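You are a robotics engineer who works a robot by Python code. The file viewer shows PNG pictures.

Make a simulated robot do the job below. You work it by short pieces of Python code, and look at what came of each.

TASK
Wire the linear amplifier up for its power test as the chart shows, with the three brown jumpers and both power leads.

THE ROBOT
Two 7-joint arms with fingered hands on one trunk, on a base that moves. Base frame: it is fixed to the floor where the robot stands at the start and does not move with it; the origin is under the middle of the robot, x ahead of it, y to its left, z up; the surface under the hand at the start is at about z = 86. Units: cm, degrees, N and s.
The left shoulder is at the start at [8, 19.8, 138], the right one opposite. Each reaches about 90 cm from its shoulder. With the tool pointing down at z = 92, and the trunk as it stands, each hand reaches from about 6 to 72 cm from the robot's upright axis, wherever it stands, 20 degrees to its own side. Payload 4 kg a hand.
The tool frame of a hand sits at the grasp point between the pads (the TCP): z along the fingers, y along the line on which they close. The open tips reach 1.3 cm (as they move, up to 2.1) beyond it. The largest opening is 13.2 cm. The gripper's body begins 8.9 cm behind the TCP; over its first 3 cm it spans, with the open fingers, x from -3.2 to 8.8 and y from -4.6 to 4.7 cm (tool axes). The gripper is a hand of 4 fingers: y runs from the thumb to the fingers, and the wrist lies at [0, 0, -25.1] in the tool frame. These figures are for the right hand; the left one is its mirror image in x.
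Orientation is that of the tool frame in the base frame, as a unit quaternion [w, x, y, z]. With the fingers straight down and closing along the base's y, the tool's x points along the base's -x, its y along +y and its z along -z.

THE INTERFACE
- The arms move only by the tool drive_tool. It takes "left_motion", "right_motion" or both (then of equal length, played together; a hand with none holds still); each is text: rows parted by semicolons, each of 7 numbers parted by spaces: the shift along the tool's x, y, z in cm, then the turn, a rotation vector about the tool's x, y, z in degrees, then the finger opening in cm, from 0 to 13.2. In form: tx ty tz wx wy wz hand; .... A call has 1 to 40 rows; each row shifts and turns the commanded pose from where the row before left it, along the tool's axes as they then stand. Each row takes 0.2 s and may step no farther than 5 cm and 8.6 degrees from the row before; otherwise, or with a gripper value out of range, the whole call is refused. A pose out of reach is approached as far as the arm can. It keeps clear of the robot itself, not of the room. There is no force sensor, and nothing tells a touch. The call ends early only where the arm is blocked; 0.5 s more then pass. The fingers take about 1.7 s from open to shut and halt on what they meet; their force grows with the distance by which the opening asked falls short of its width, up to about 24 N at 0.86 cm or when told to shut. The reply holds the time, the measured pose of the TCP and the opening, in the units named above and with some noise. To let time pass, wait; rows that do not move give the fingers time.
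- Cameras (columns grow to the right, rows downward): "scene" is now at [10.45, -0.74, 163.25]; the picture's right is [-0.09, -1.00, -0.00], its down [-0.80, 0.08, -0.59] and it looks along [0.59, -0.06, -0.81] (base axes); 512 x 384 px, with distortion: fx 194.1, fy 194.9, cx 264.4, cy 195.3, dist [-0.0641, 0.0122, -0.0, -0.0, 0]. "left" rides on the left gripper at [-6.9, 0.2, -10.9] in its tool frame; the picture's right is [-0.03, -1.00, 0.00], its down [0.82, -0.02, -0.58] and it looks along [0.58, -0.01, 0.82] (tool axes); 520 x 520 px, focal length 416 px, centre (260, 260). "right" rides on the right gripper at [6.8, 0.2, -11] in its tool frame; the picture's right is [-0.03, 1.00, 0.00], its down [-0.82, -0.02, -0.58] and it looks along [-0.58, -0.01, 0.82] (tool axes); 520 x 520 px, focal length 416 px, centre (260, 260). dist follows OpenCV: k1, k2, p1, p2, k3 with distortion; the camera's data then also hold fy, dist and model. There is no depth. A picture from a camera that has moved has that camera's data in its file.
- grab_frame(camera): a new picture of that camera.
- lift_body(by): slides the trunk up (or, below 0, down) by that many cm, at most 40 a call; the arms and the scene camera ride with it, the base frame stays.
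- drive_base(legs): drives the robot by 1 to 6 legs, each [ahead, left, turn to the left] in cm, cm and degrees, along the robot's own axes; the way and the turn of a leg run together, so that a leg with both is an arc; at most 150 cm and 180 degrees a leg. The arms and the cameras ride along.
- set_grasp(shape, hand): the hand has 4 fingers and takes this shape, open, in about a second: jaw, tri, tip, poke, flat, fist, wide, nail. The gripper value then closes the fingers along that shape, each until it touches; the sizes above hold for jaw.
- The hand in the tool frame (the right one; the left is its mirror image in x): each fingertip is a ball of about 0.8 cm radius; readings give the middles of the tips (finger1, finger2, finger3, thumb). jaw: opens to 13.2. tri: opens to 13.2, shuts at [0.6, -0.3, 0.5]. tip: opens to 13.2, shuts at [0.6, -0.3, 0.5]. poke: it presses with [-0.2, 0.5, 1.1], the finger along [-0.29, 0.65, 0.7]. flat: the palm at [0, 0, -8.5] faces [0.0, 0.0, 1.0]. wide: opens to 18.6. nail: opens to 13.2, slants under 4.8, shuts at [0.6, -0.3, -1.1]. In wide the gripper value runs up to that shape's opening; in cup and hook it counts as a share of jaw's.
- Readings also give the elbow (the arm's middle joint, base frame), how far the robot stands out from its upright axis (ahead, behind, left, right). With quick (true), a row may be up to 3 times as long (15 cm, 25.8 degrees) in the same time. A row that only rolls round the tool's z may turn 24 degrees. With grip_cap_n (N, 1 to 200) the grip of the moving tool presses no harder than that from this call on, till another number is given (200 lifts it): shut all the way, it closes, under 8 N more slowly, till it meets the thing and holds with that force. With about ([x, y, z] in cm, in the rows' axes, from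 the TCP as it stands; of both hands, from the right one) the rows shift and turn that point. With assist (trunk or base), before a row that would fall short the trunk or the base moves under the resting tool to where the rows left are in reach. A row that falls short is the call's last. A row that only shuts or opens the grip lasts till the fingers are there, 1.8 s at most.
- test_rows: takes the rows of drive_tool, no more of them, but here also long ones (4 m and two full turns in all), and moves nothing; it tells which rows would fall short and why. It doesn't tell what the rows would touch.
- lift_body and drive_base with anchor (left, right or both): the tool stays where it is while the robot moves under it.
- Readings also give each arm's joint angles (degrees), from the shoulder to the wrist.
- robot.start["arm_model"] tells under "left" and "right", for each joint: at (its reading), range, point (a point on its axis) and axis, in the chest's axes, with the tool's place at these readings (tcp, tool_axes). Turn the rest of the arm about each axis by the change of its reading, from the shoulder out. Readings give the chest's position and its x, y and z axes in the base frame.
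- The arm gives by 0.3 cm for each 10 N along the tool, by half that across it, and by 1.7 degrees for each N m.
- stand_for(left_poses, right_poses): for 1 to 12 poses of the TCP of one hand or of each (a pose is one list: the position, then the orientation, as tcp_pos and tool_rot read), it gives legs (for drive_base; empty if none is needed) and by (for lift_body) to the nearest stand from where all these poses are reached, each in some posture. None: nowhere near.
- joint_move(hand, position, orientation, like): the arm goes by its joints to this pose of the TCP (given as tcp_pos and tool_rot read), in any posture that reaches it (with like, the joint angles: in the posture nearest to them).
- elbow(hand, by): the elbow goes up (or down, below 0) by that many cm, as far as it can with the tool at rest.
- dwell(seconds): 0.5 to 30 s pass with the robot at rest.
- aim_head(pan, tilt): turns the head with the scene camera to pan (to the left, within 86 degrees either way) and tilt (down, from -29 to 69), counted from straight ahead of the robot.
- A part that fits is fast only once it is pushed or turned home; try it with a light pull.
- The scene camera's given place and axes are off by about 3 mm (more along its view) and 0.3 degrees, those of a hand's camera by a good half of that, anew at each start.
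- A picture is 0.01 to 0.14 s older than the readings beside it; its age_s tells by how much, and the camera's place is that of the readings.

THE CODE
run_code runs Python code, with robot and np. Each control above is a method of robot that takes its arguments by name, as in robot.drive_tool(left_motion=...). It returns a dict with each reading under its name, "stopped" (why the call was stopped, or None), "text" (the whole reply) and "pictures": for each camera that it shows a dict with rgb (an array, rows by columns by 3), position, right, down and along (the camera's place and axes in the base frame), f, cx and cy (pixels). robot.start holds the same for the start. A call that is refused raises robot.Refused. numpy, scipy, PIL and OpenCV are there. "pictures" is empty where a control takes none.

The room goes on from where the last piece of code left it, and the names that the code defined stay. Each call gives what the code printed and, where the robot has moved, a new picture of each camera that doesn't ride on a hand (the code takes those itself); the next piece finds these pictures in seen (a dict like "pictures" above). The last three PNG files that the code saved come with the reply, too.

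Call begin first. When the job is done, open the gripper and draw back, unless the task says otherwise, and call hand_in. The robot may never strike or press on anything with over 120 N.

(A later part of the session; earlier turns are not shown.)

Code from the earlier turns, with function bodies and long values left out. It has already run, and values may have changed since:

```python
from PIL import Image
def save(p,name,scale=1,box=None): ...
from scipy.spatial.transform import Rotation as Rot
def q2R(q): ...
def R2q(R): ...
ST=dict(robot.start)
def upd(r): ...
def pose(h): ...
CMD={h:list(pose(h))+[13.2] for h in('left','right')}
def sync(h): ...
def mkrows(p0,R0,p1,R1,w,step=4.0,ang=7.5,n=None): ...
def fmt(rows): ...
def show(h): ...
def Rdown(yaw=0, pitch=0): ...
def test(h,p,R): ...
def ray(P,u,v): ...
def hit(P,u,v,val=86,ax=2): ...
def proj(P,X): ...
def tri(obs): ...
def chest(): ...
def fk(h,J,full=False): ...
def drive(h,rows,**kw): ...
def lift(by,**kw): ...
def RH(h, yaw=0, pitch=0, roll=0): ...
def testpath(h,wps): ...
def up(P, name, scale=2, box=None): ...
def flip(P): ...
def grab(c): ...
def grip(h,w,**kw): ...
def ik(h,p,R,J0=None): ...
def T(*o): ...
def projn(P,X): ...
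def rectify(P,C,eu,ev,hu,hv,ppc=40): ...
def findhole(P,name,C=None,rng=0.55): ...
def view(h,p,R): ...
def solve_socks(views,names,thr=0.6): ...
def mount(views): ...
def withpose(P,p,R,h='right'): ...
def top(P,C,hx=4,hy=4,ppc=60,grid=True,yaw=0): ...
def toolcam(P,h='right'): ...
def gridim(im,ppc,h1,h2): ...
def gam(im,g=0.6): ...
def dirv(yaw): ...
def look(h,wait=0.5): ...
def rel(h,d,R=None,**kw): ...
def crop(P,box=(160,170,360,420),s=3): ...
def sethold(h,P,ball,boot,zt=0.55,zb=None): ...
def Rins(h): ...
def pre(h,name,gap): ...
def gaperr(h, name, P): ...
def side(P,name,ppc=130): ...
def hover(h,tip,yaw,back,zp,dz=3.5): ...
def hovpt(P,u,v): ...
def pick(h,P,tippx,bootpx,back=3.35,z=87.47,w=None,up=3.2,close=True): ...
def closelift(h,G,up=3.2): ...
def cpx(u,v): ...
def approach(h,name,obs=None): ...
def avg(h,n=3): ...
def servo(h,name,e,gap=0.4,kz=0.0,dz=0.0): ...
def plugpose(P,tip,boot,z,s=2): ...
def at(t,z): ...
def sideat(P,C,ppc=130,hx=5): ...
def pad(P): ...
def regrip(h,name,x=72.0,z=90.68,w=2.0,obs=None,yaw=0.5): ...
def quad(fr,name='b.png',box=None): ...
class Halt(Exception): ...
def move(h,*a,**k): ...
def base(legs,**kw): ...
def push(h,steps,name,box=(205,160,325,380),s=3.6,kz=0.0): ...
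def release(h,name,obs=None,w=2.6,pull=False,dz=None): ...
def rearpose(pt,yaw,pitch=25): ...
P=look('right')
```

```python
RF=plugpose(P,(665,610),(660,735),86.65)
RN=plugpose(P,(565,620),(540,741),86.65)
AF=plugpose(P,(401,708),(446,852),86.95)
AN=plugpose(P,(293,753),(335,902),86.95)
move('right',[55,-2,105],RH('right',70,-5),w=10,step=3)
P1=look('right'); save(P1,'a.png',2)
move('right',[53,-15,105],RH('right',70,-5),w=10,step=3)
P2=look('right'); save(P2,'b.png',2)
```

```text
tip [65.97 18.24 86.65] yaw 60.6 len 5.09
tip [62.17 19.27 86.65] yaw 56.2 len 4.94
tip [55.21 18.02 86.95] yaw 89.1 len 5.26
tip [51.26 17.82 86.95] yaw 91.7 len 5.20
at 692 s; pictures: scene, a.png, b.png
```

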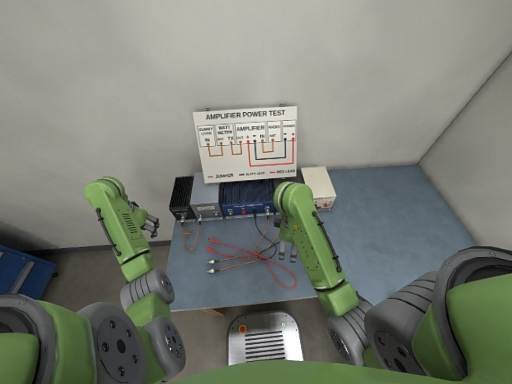

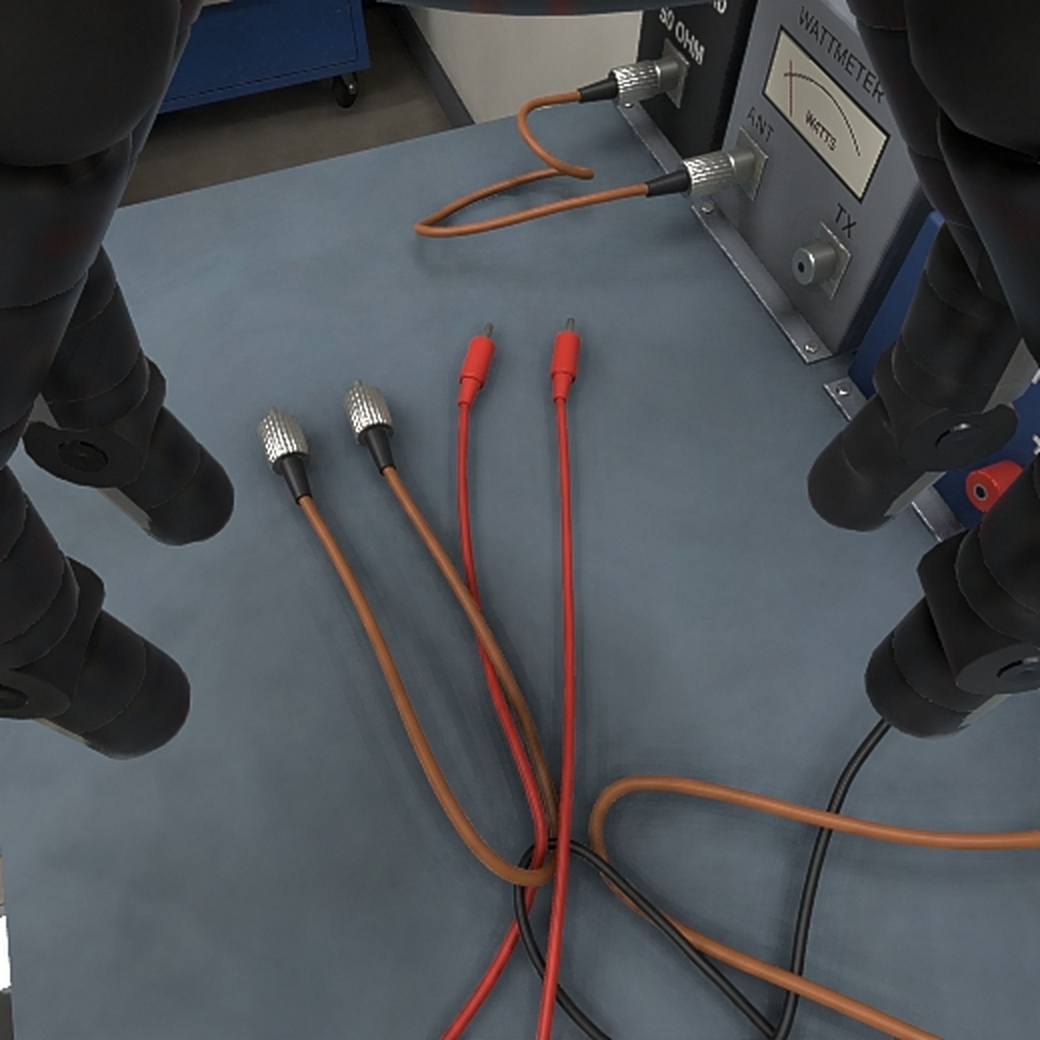

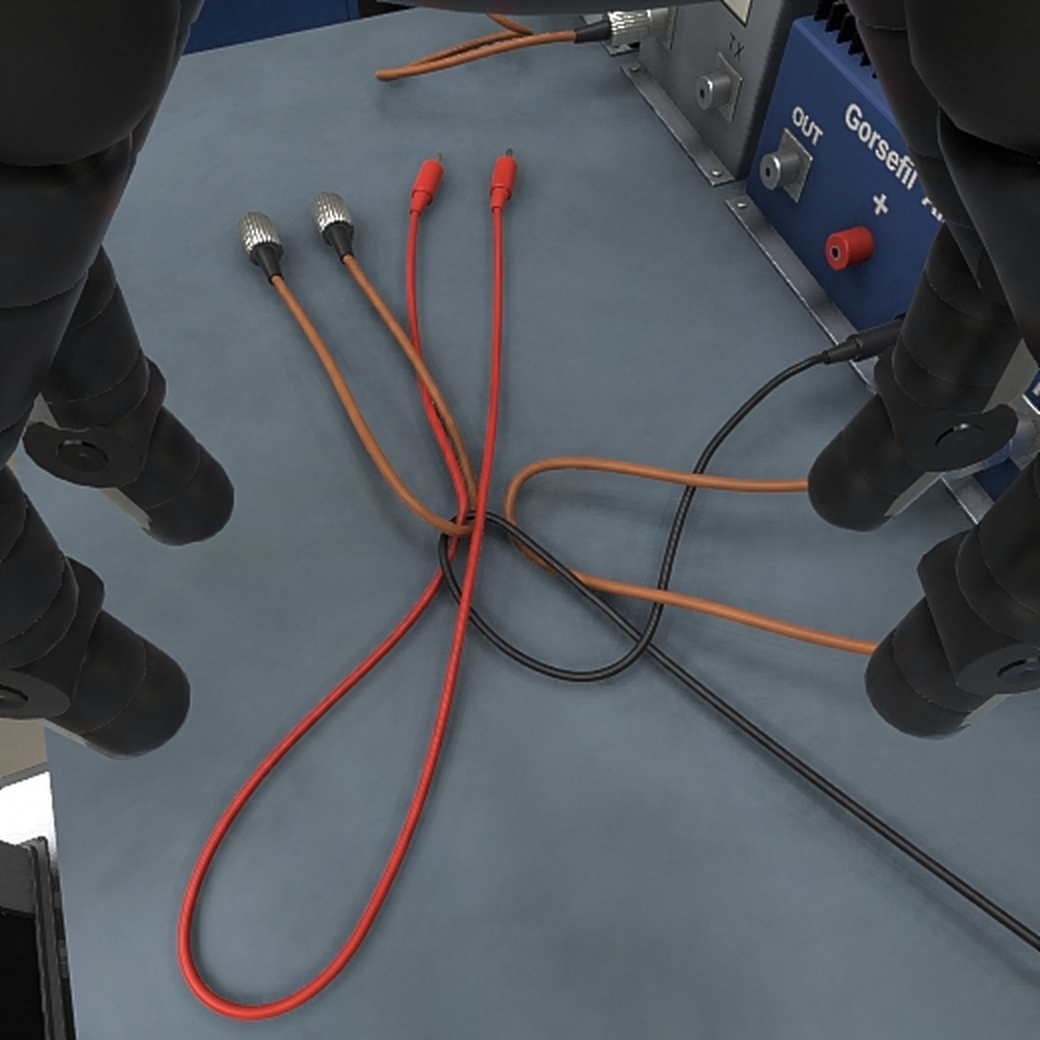

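```python
move('right',[62,10,98],RH('right',60.6),w=2.0,step=3)
P=hover('right',RF[0],RF[1],3.35,86.65)
```

```text
read-cmd [0.15 0.09 0.36] 1.96
at 697 s; pictures: scene, a.png
```

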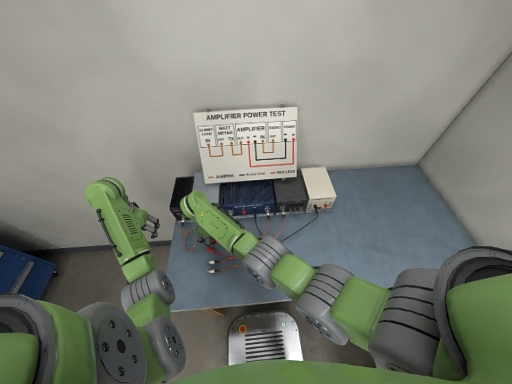

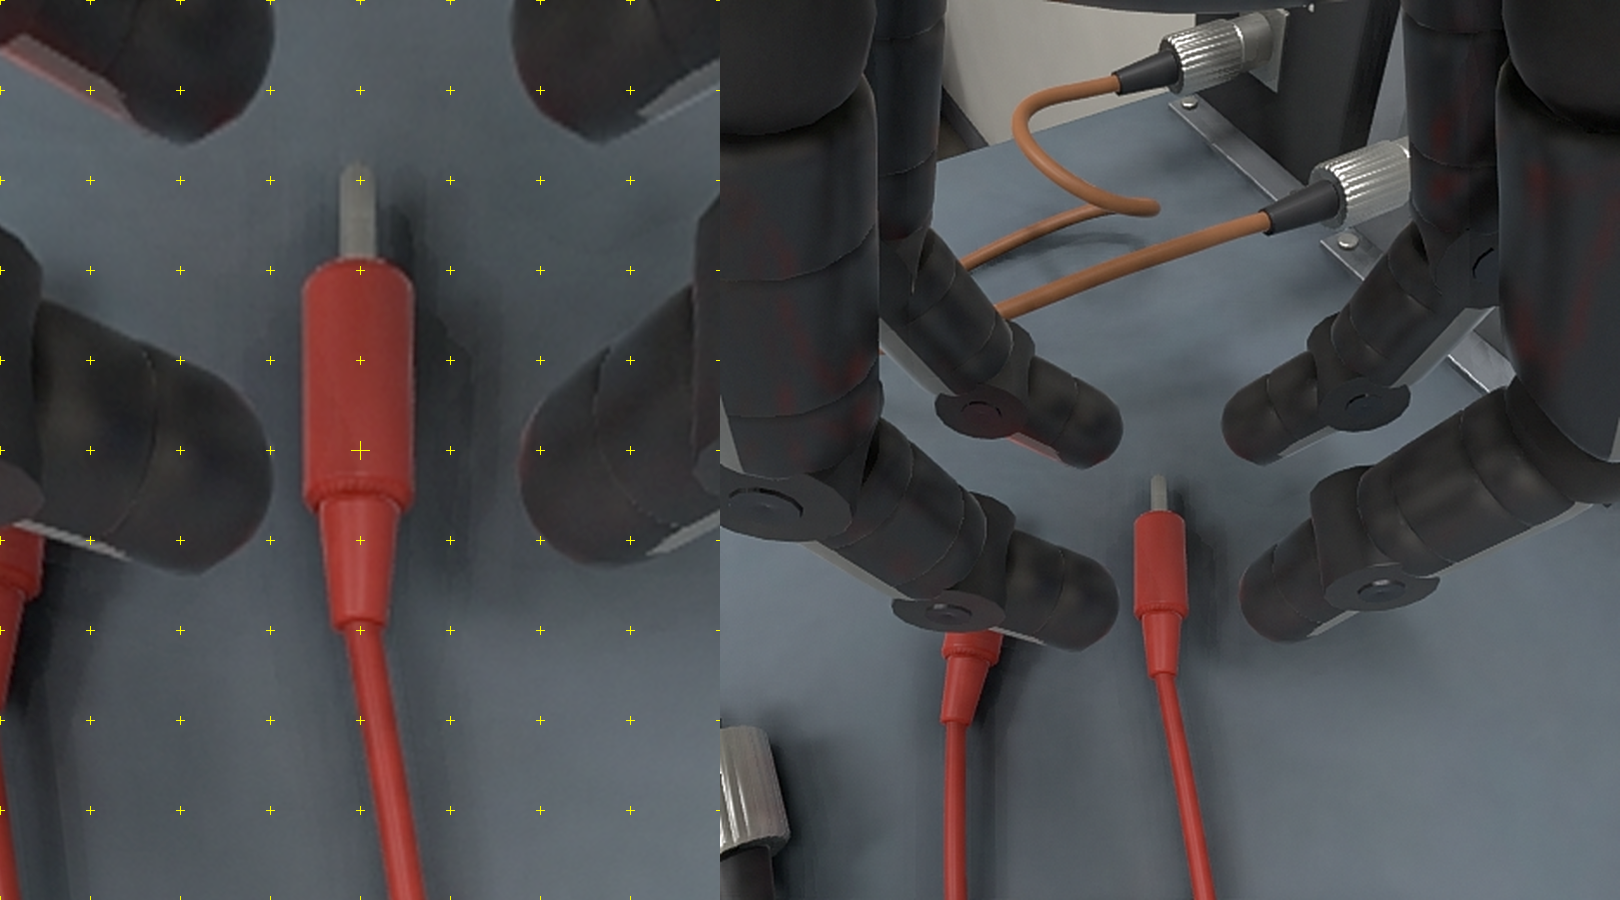

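```python
def resync(h,n=6):
    ps=[];Rs=[]
    for i in range(n):
        upd(robot.dwell(seconds=0.5)); p,R=pose(h); ps.append(p); Rs.append(R)
    pm=np.mean(ps,0); Rm=Rot.from_matrix(np.array(Rs)).mean().as_matrix()
    print('offset',pm-CMD[h][0],'sd',np.std(ps,0),'rot',np.degrees(Rot.from_matrix(Rm@CMD[h][1].T).as_rotvec()))
    return pm,Rm
pm,Rm=resync('right')
print(ST['right_fingertips'])
```

```text
offset [0.13 0.07 0.37] sd [0. 0. 0.] rot [ 0.12 -0.2   0.06]
[[1.76, 1.74, 0.65], [-1.84, 1.77, 0.52], [-1.82, -1.79, 0.56], [1.78, -1.77, 0.54]]
at 700 s; pictures: scene
```

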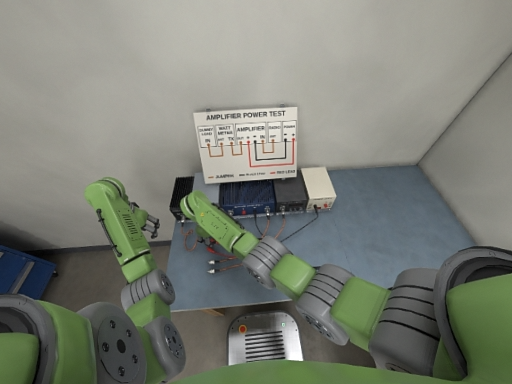

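```python
CMD['right'][0]=pm.copy()
G=pick('right',P,(357,163),(358,628),back=3.4,z=87.38,close=False); pad(G)
```

```text
tip [66.03 18.42 86.65] yaw 60.7 len 5.17
down [64.46 15.44 87.45]
at 703 s; pictures: scene, b.png
```

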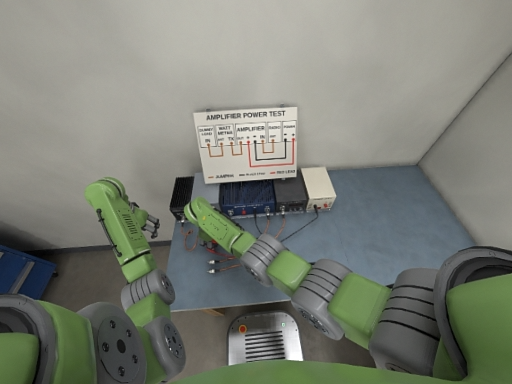

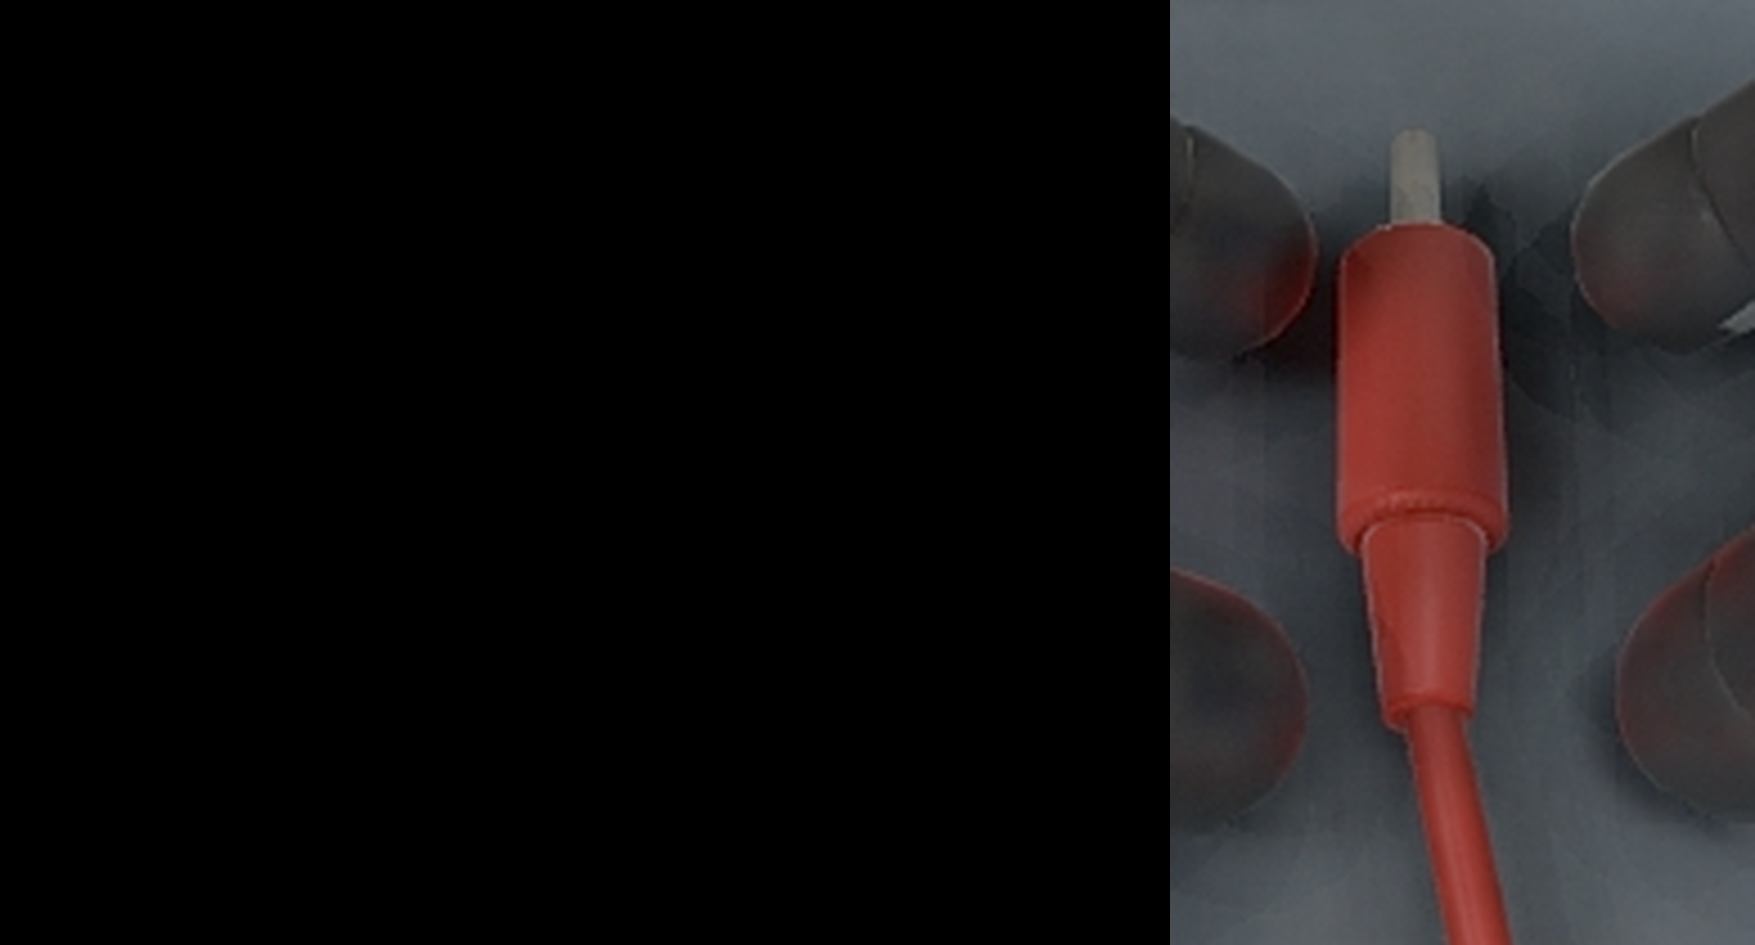

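```python
rel('right',0.22*dirv(150.7)-0.08*dirv(60.7)+np.array([0,0,-0.08]),step=0.3)
G=look('right'); print(G['tcp'][0])
G2=closelift('right',G,3.2)
```

```text
[64.31 15.48 87.46]
0.33 [[1.8, 0.82, 0.46], [-1.78, 1.04, 0.5], [-1.75, -1.18, 0.62], [1.85, -0.88, 0.48]]
at 708 s; pictures: scene, a.png
```

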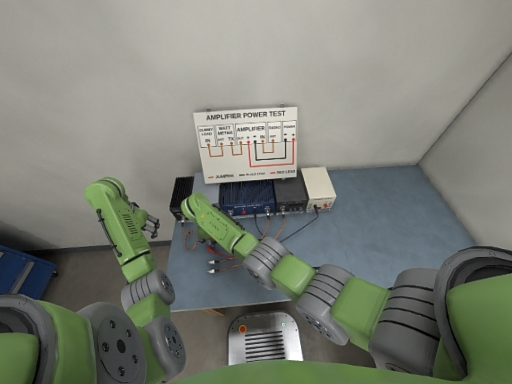

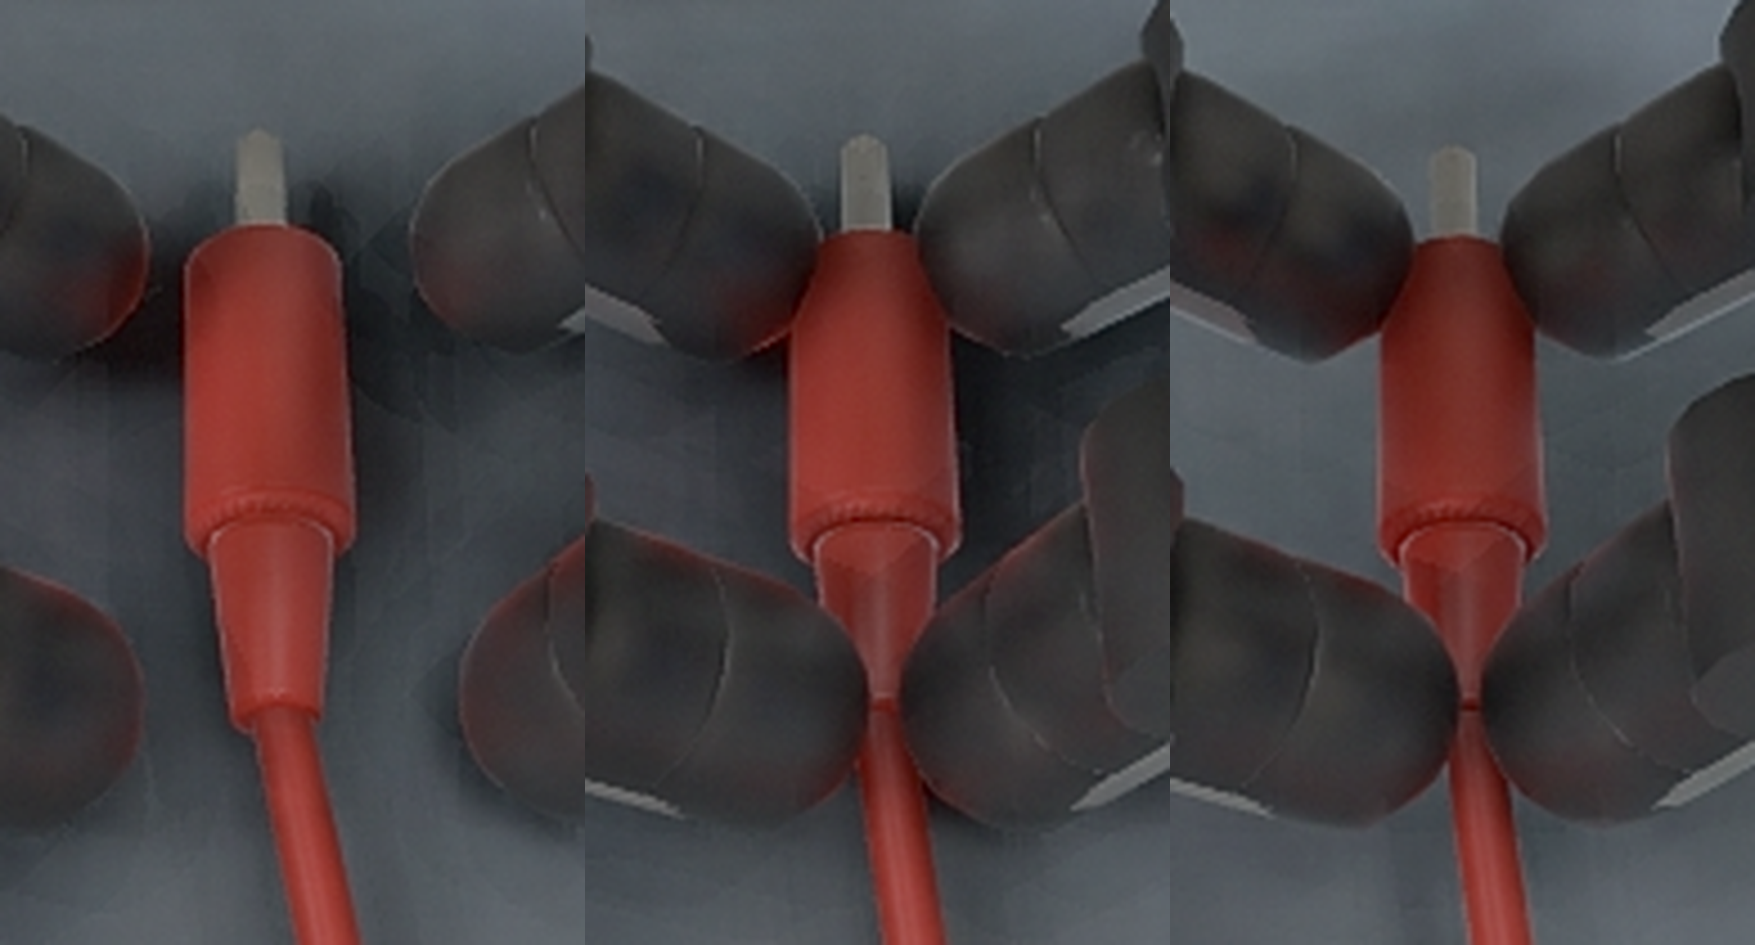

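```python
move('right',[63,11,97],RH('right',52),step=1.5); Q1=look('right')
move('right',[62,-2,103],RH('right',30),step=2); Q2=look('right')
move('right',[62,-16,103],RH('right',5),step=2); Q3=look('right')
Image.fromarray(np.hstack([q['rgb'] for q in (Q1,Q2,Q3)])).save('a.png'); print(ST['right_fingertips'])
```

```text
[[1.8, 0.82, 0.46], [-1.78, 1.04, 0.5], [-1.75, -1.18, 0.62], [1.85, -0.88, 0.48]]
at 716 s; pictures: scene, a.png
```

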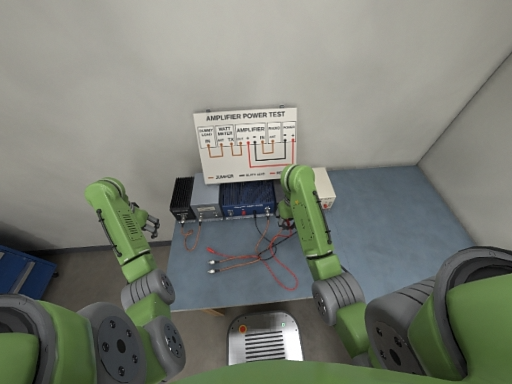

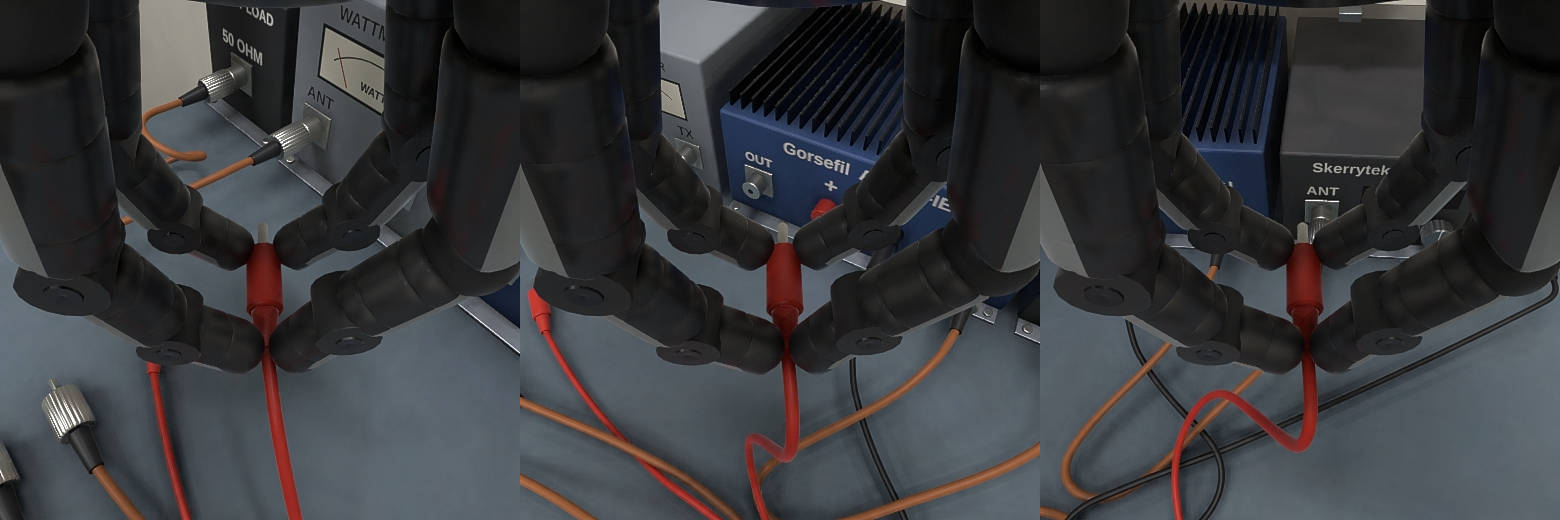

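```python
move('right',[63,-30,102],RH('right',-5),step=2); Q1=look('right')
move('right',[65,-38,96],RH('right',0),step=1.5); Q2=look('right')
Image.fromarray(np.hstack([q['rgb'] for q in (Q1,Q2)])).save('a.png'); pad(Q2); print(ST['right_fingertips'])
testpath('left',[([62,20,103],RH('left',-40,10)),([64,-10,103],RH('left',-75,18)),([67.5,-24,98],RH('left',-80,23))])
```

```text
err [-0.21 -0.19 -0.48] 0.3
[[1.8, 0.82, 0.46], [-1.78, 1.04, 0.5], [-1.75, -1.18, 0.62], [1.85, -0.88, 0.48]]
every row is in reach
at 722 s; pictures: scene, a.png, b.png
```

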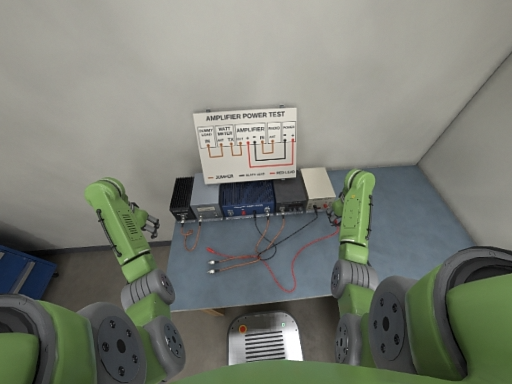

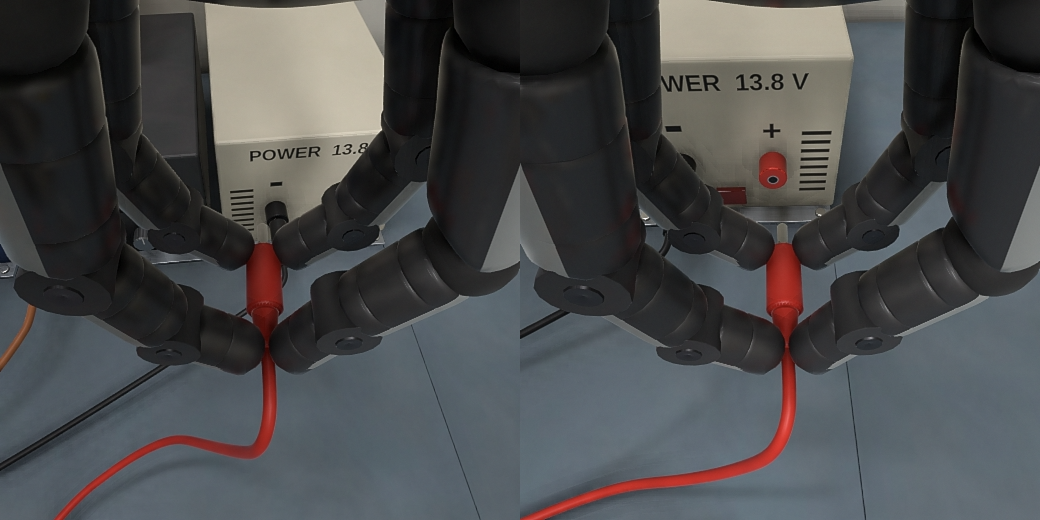

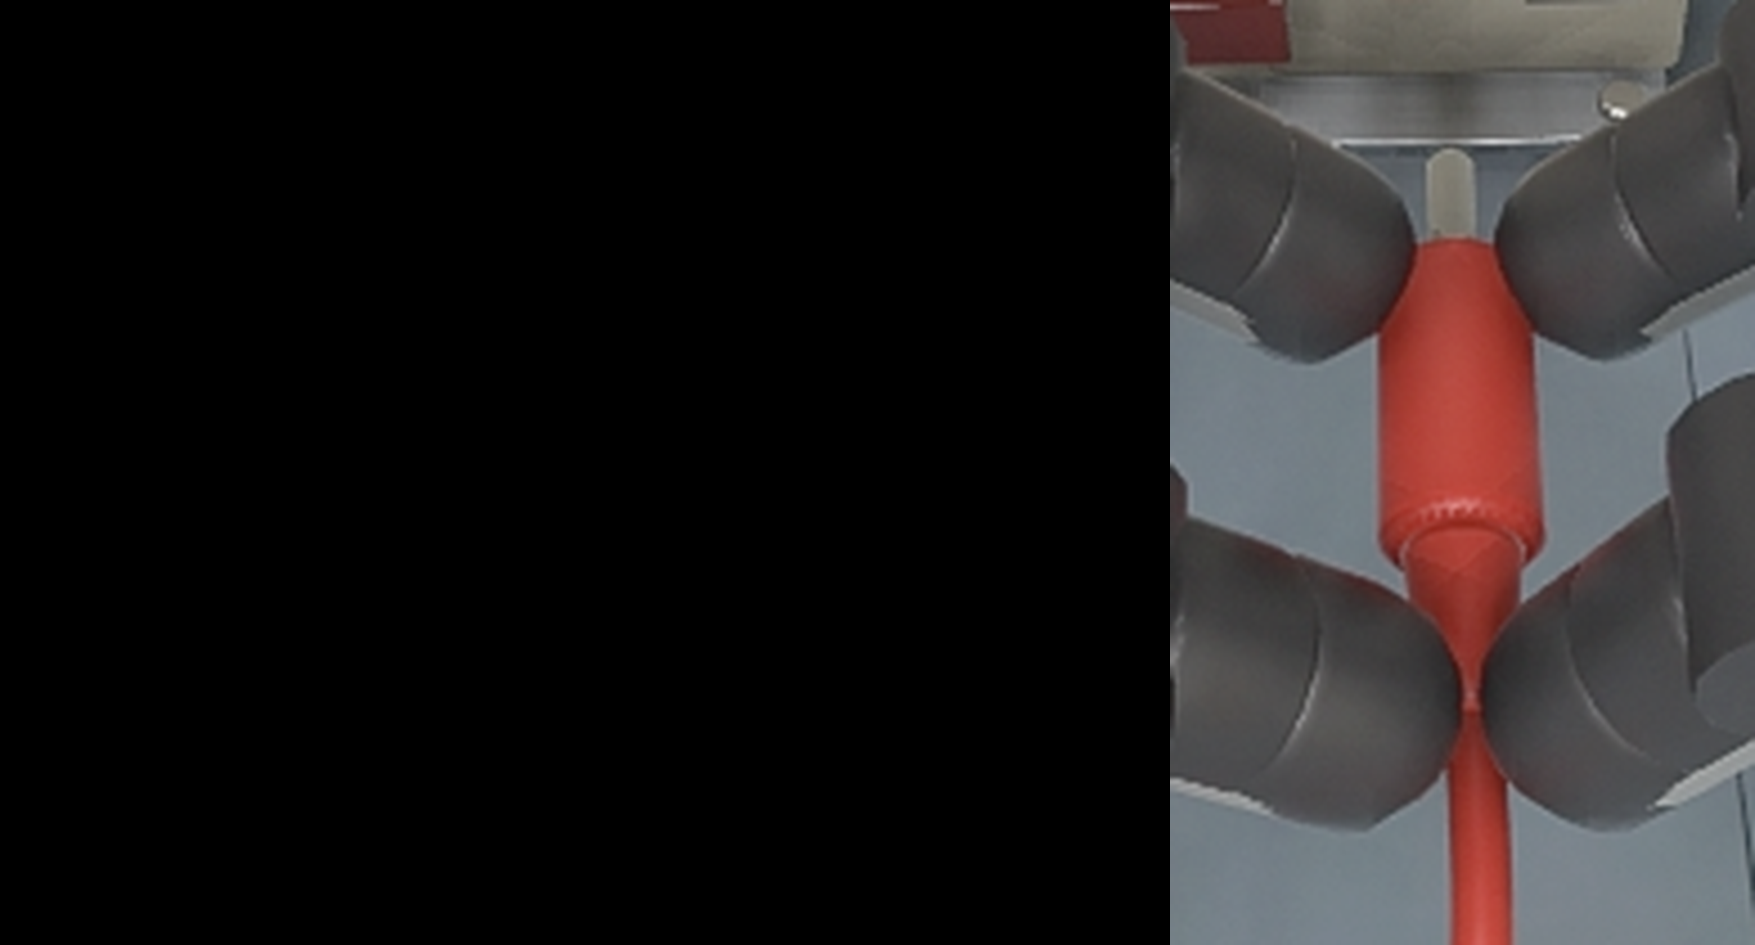

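```python
move('left',[62,20,103],RH('left',-40,10),w=6.5,step=3)
move('left',[64,-10,103],RH('left',-75,18),step=3)
move('left',[67.5,-23,98.5],RH('left',-80,23),step=2)
Q=look('right'); CMD['right'][0]=Q['tcp'][0].copy()
sethold('right',Q,cpx(1450,172),cpx(1470,730),0.97,0.74)
e=approach('right','P+')
S=avg('left'); Image.fromarray(side(S,'P+')).save('b.png'); save(S,'c.png',1.5)
```

```text
err [ 0.38  0.17 -0.29] 0.3
tip [-3.31 -0.17  0.98] dir [-1.   -0.    0.05] len 5.1865513157102106
hole-tip [ 2.24 -0.07 -0.01] score 0.81 px [262.28 183.82] | cmd [ 69.55 -37.84  91.05] read [ 69.49 -37.67  91.17]
hole-tip [ 1.02 -0.09 -0.11] score 0.79 px [263.76 206.84] | cmd [ 70.75 -37.91  91.05] read [ 70.66 -37.73  91.2 ]
at 736 s; pictures: scene, a.png, b.png, c.png
```

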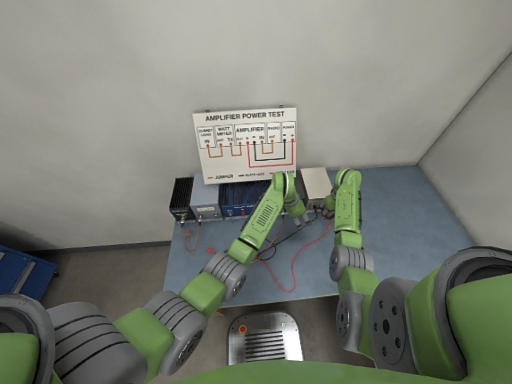

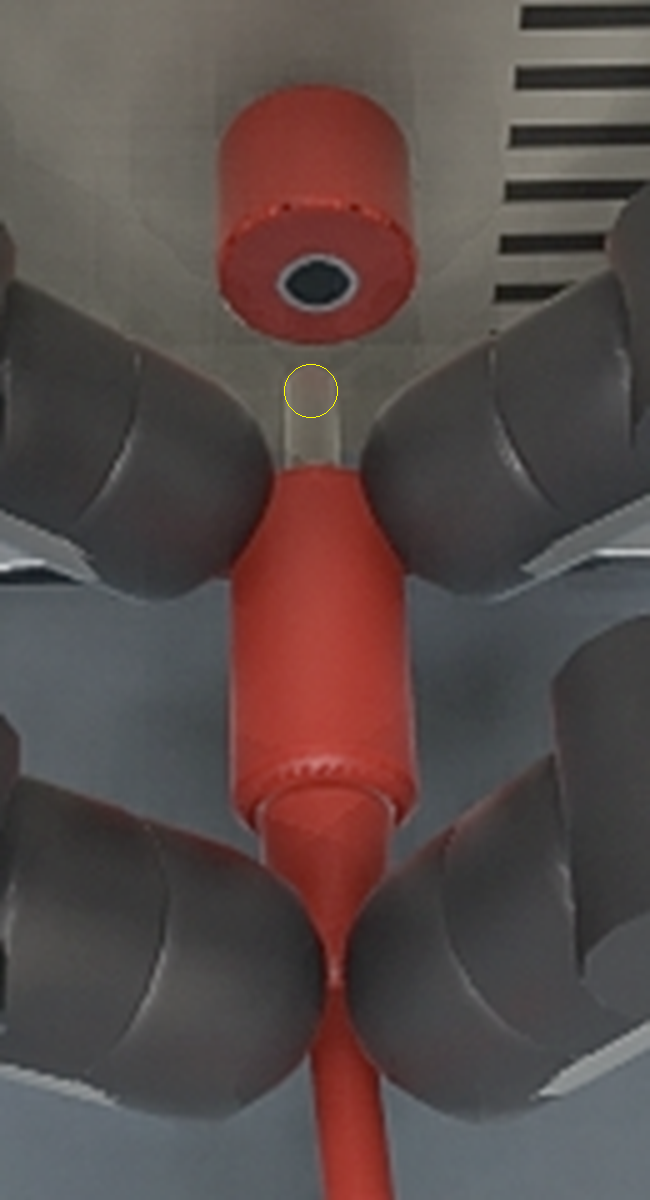

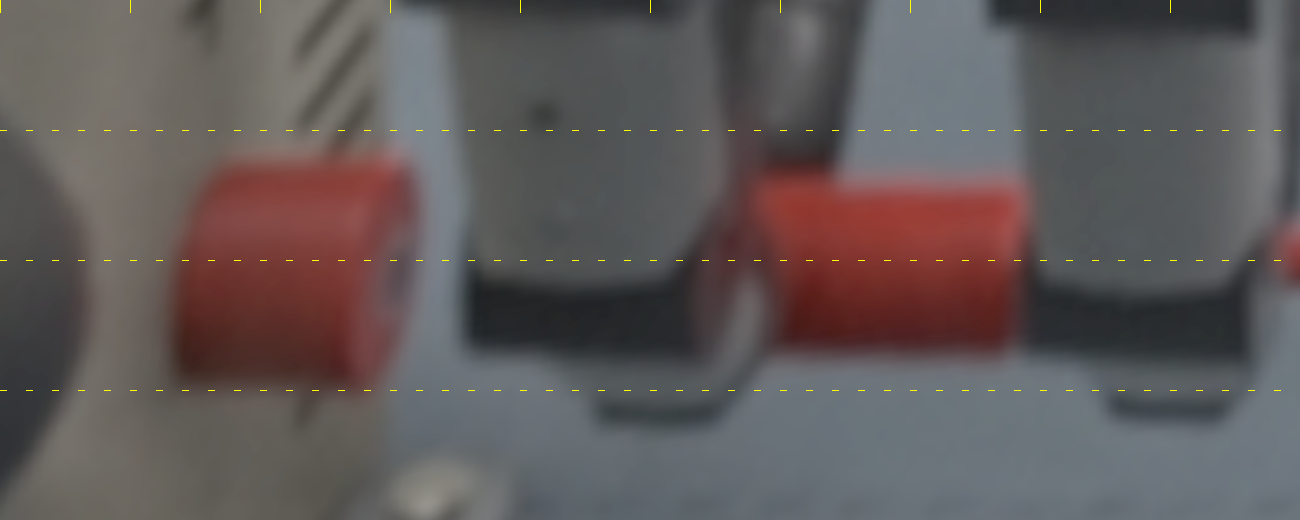

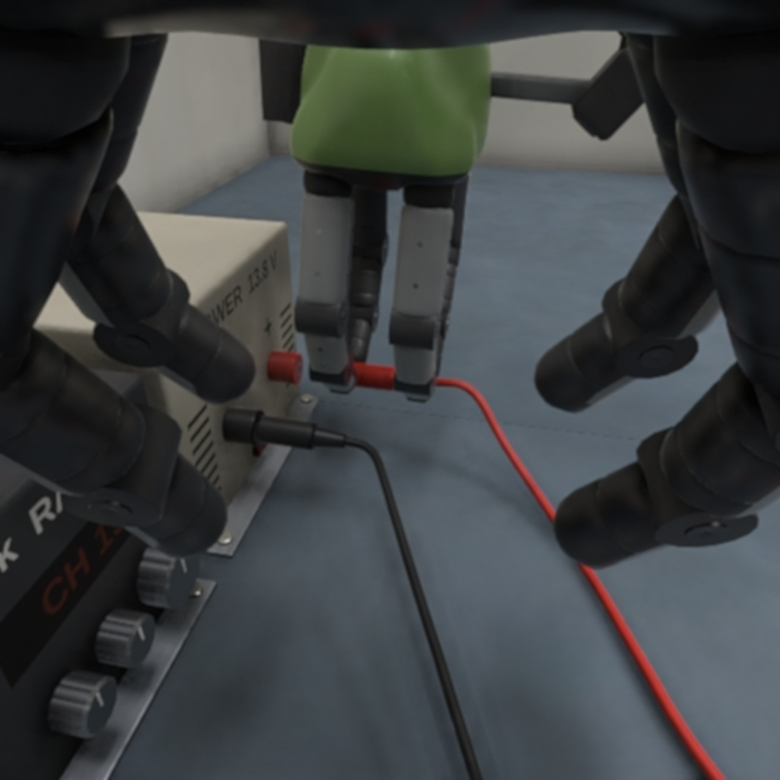

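```python
e,P=servo('right','P+',e,gap=0.4,dz=-0.08)
PP=push('right',[0.4,0.4,0.4],'P+',kz=0.05)
S=avg('left'); Image.fromarray(side(S,'P+')).save('b.png')
```

```text
hole-tip [ 0.4  -0.05 -0.12] score 0.65 px [263.09 218.68] | cmd [ 71.37 -37.97  90.97] read [ 71.35 -37.72  91.38]
[ 71.77 -37.97  90.99] [ 71.72 -37.74  91.46] lag 0.05
[ 72.17 -37.97  91.01] [ 72.14 -37.7   91.35] lag 0.03
[ 72.57 -37.97  91.03] [ 72.56 -37.67  91.42] lag 0.01
at 743 s; pictures: scene, a.png, b.png
```

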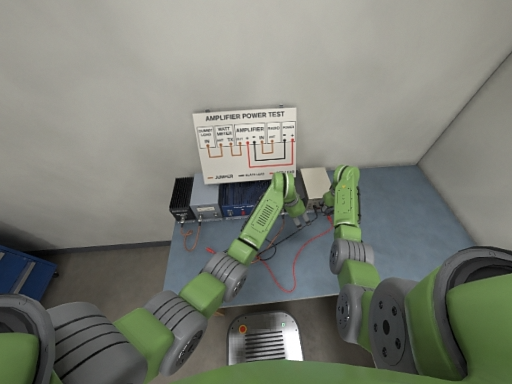

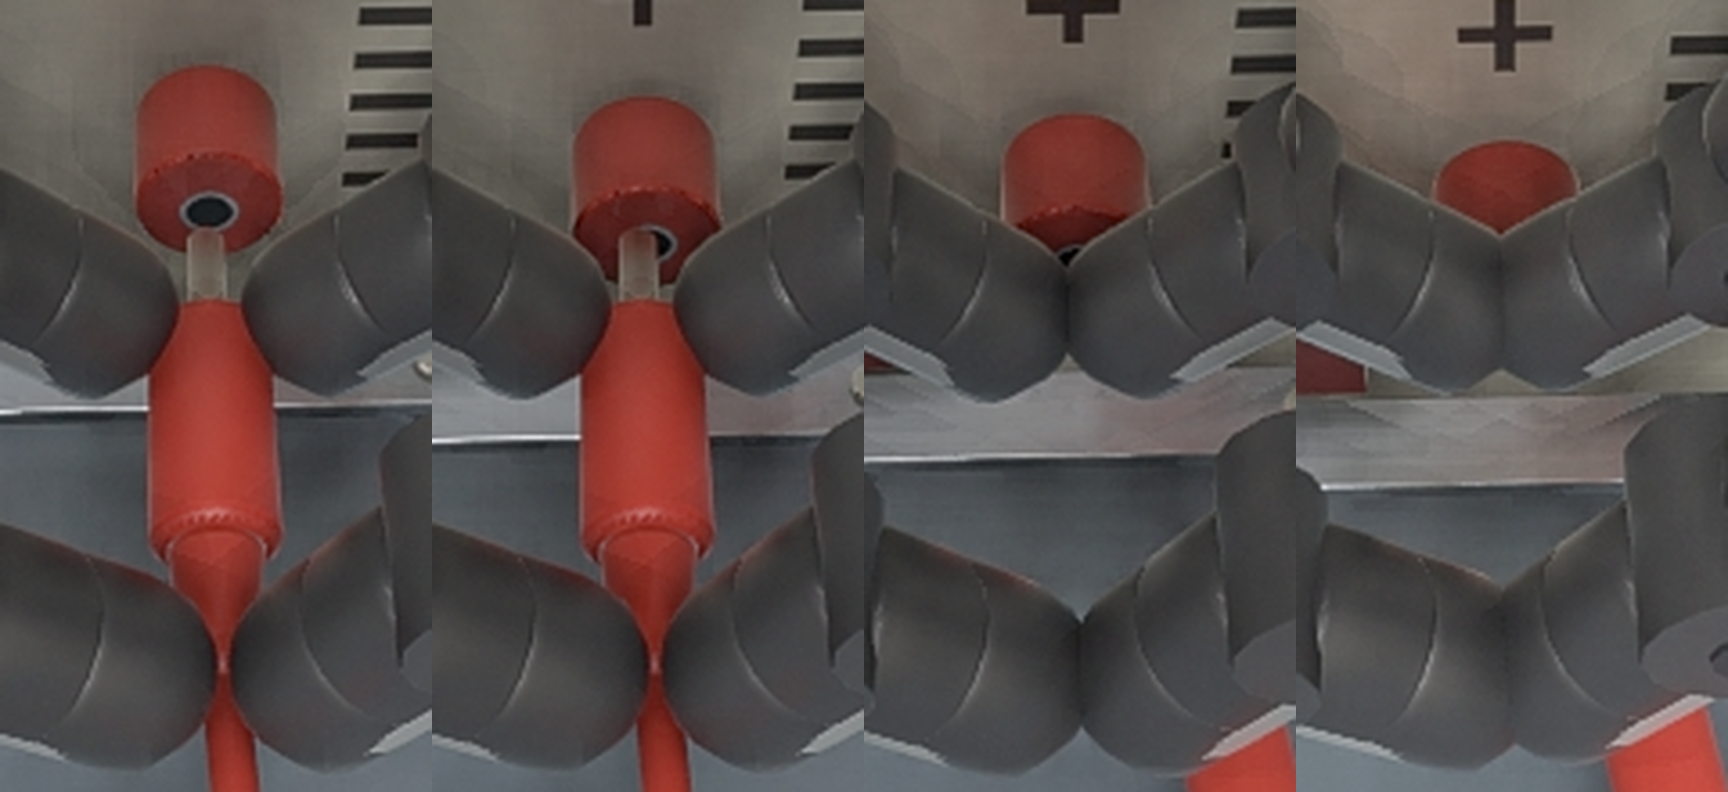

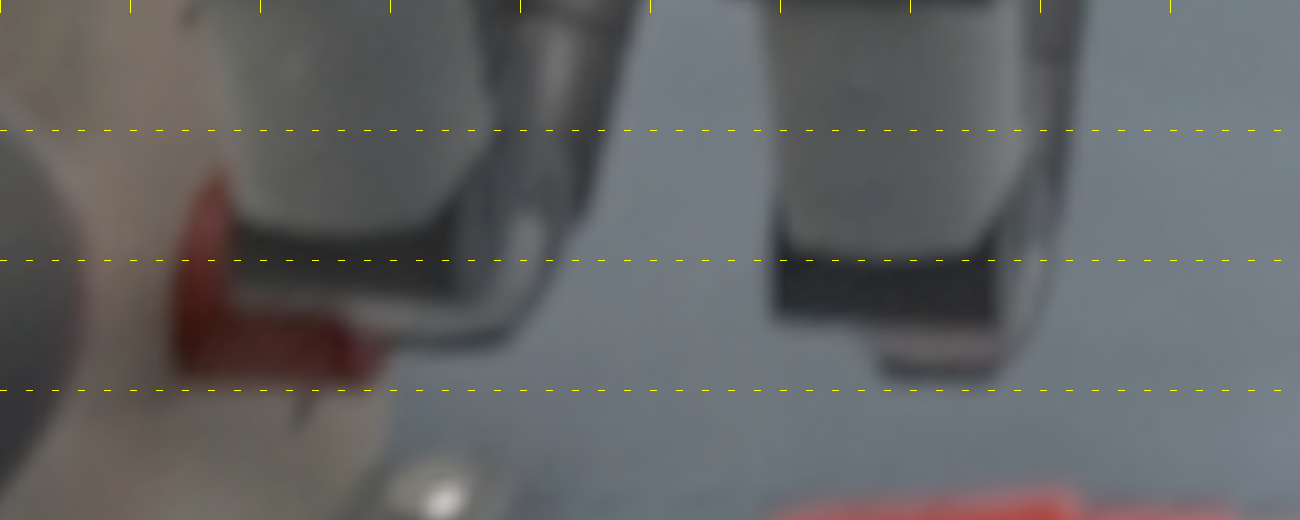

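```python
rel('right',[-1.5,0,0.5],step=0.6); move('right',[68,-38,95],RH('right',0),w=5,step=1.5)
P=look('right'); save(P,'a.png',2); S=look('left'); save(S,'b.png',2); show('right')
```

```text
right p [ 68.09 -37.8   95.29] x [-1. -0. -0.] y [-0.  1.  0.] z [-0.  0. -1.] w 4.99 J [19.4, 0.7, 45.4, 56.5, 134.1, 128.7, 24.4] t 746.5
at 747 s; pictures: scene, a.png, b.png
```

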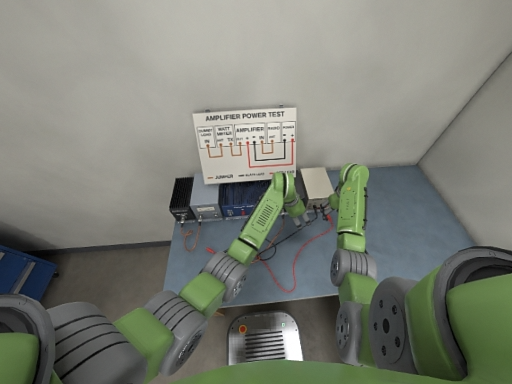

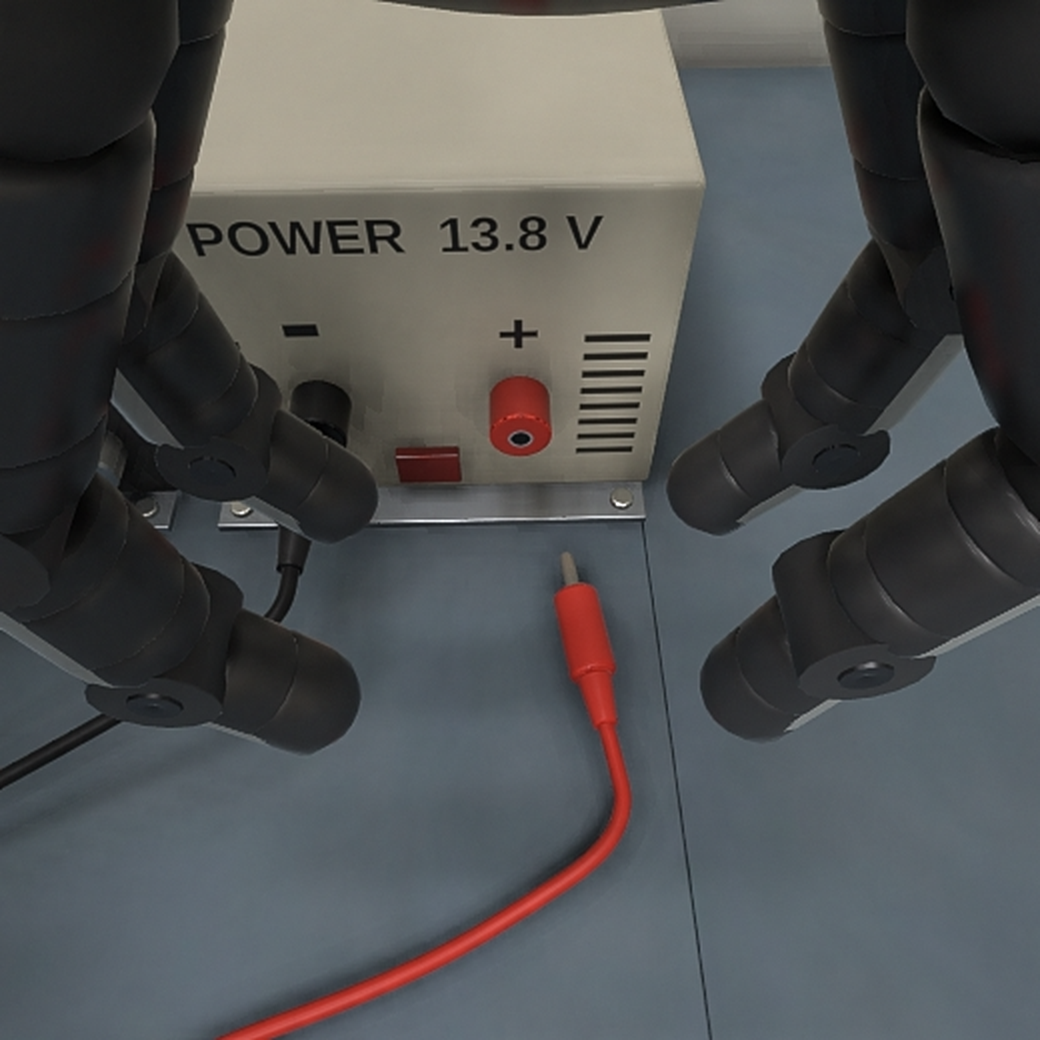

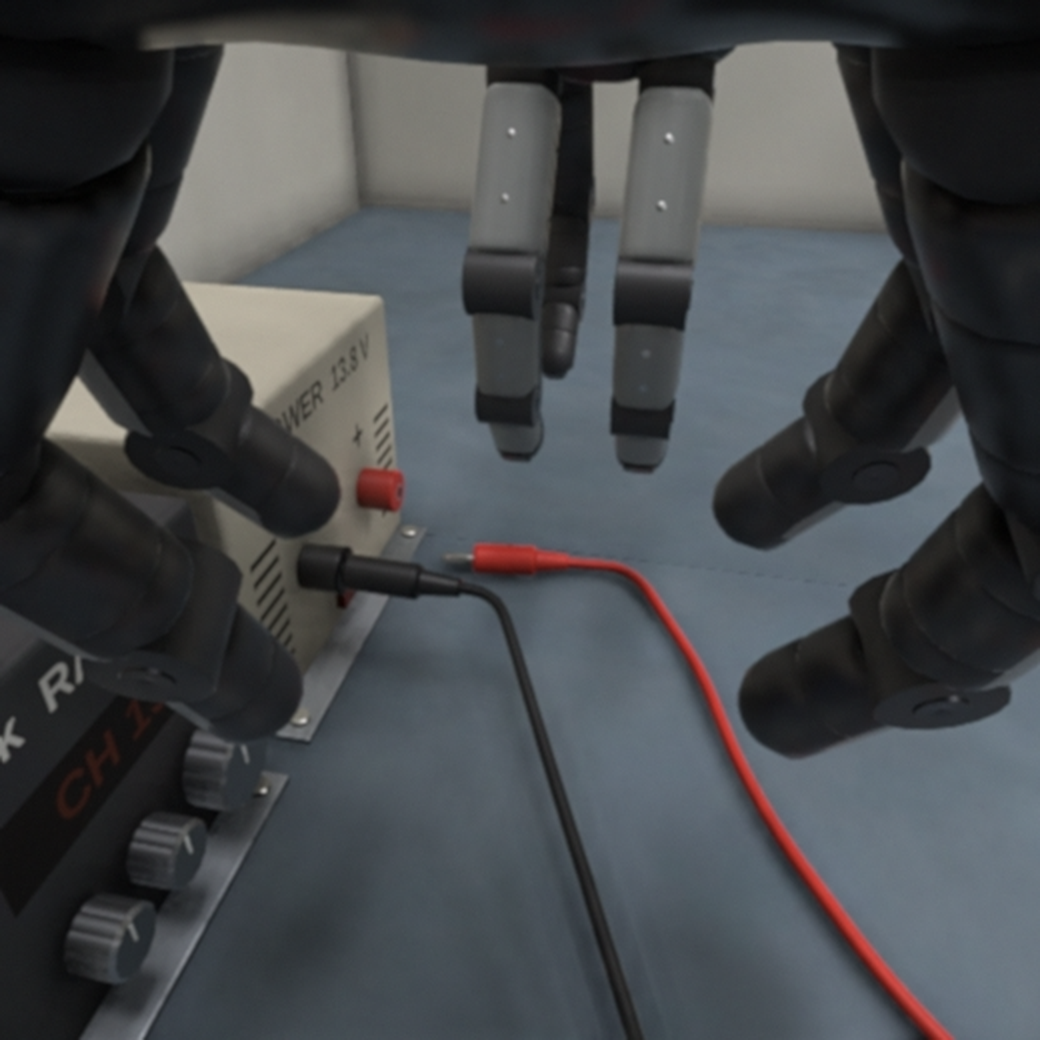

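```python
tip,yaw=plugpose(P,(566,552),(606,723),86.65)
CMD['right'][0]=P['tcp'][0].copy()
grip('right',2.0)
move('right',[69.5,-40,93],RH('right',yaw),step=1.0)
P=hover('right',tip,yaw,3.7,86.65,3.0)
S=look('left'); save(S,'b.png',1.5)
```

```text
tip [ 73.98 -39.22  86.65] yaw 7.9 len 5.09
read-cmd [ 0.04  0.09 -0.18] 1.96
at 751 s; pictures: scene, a.png, b.png
```

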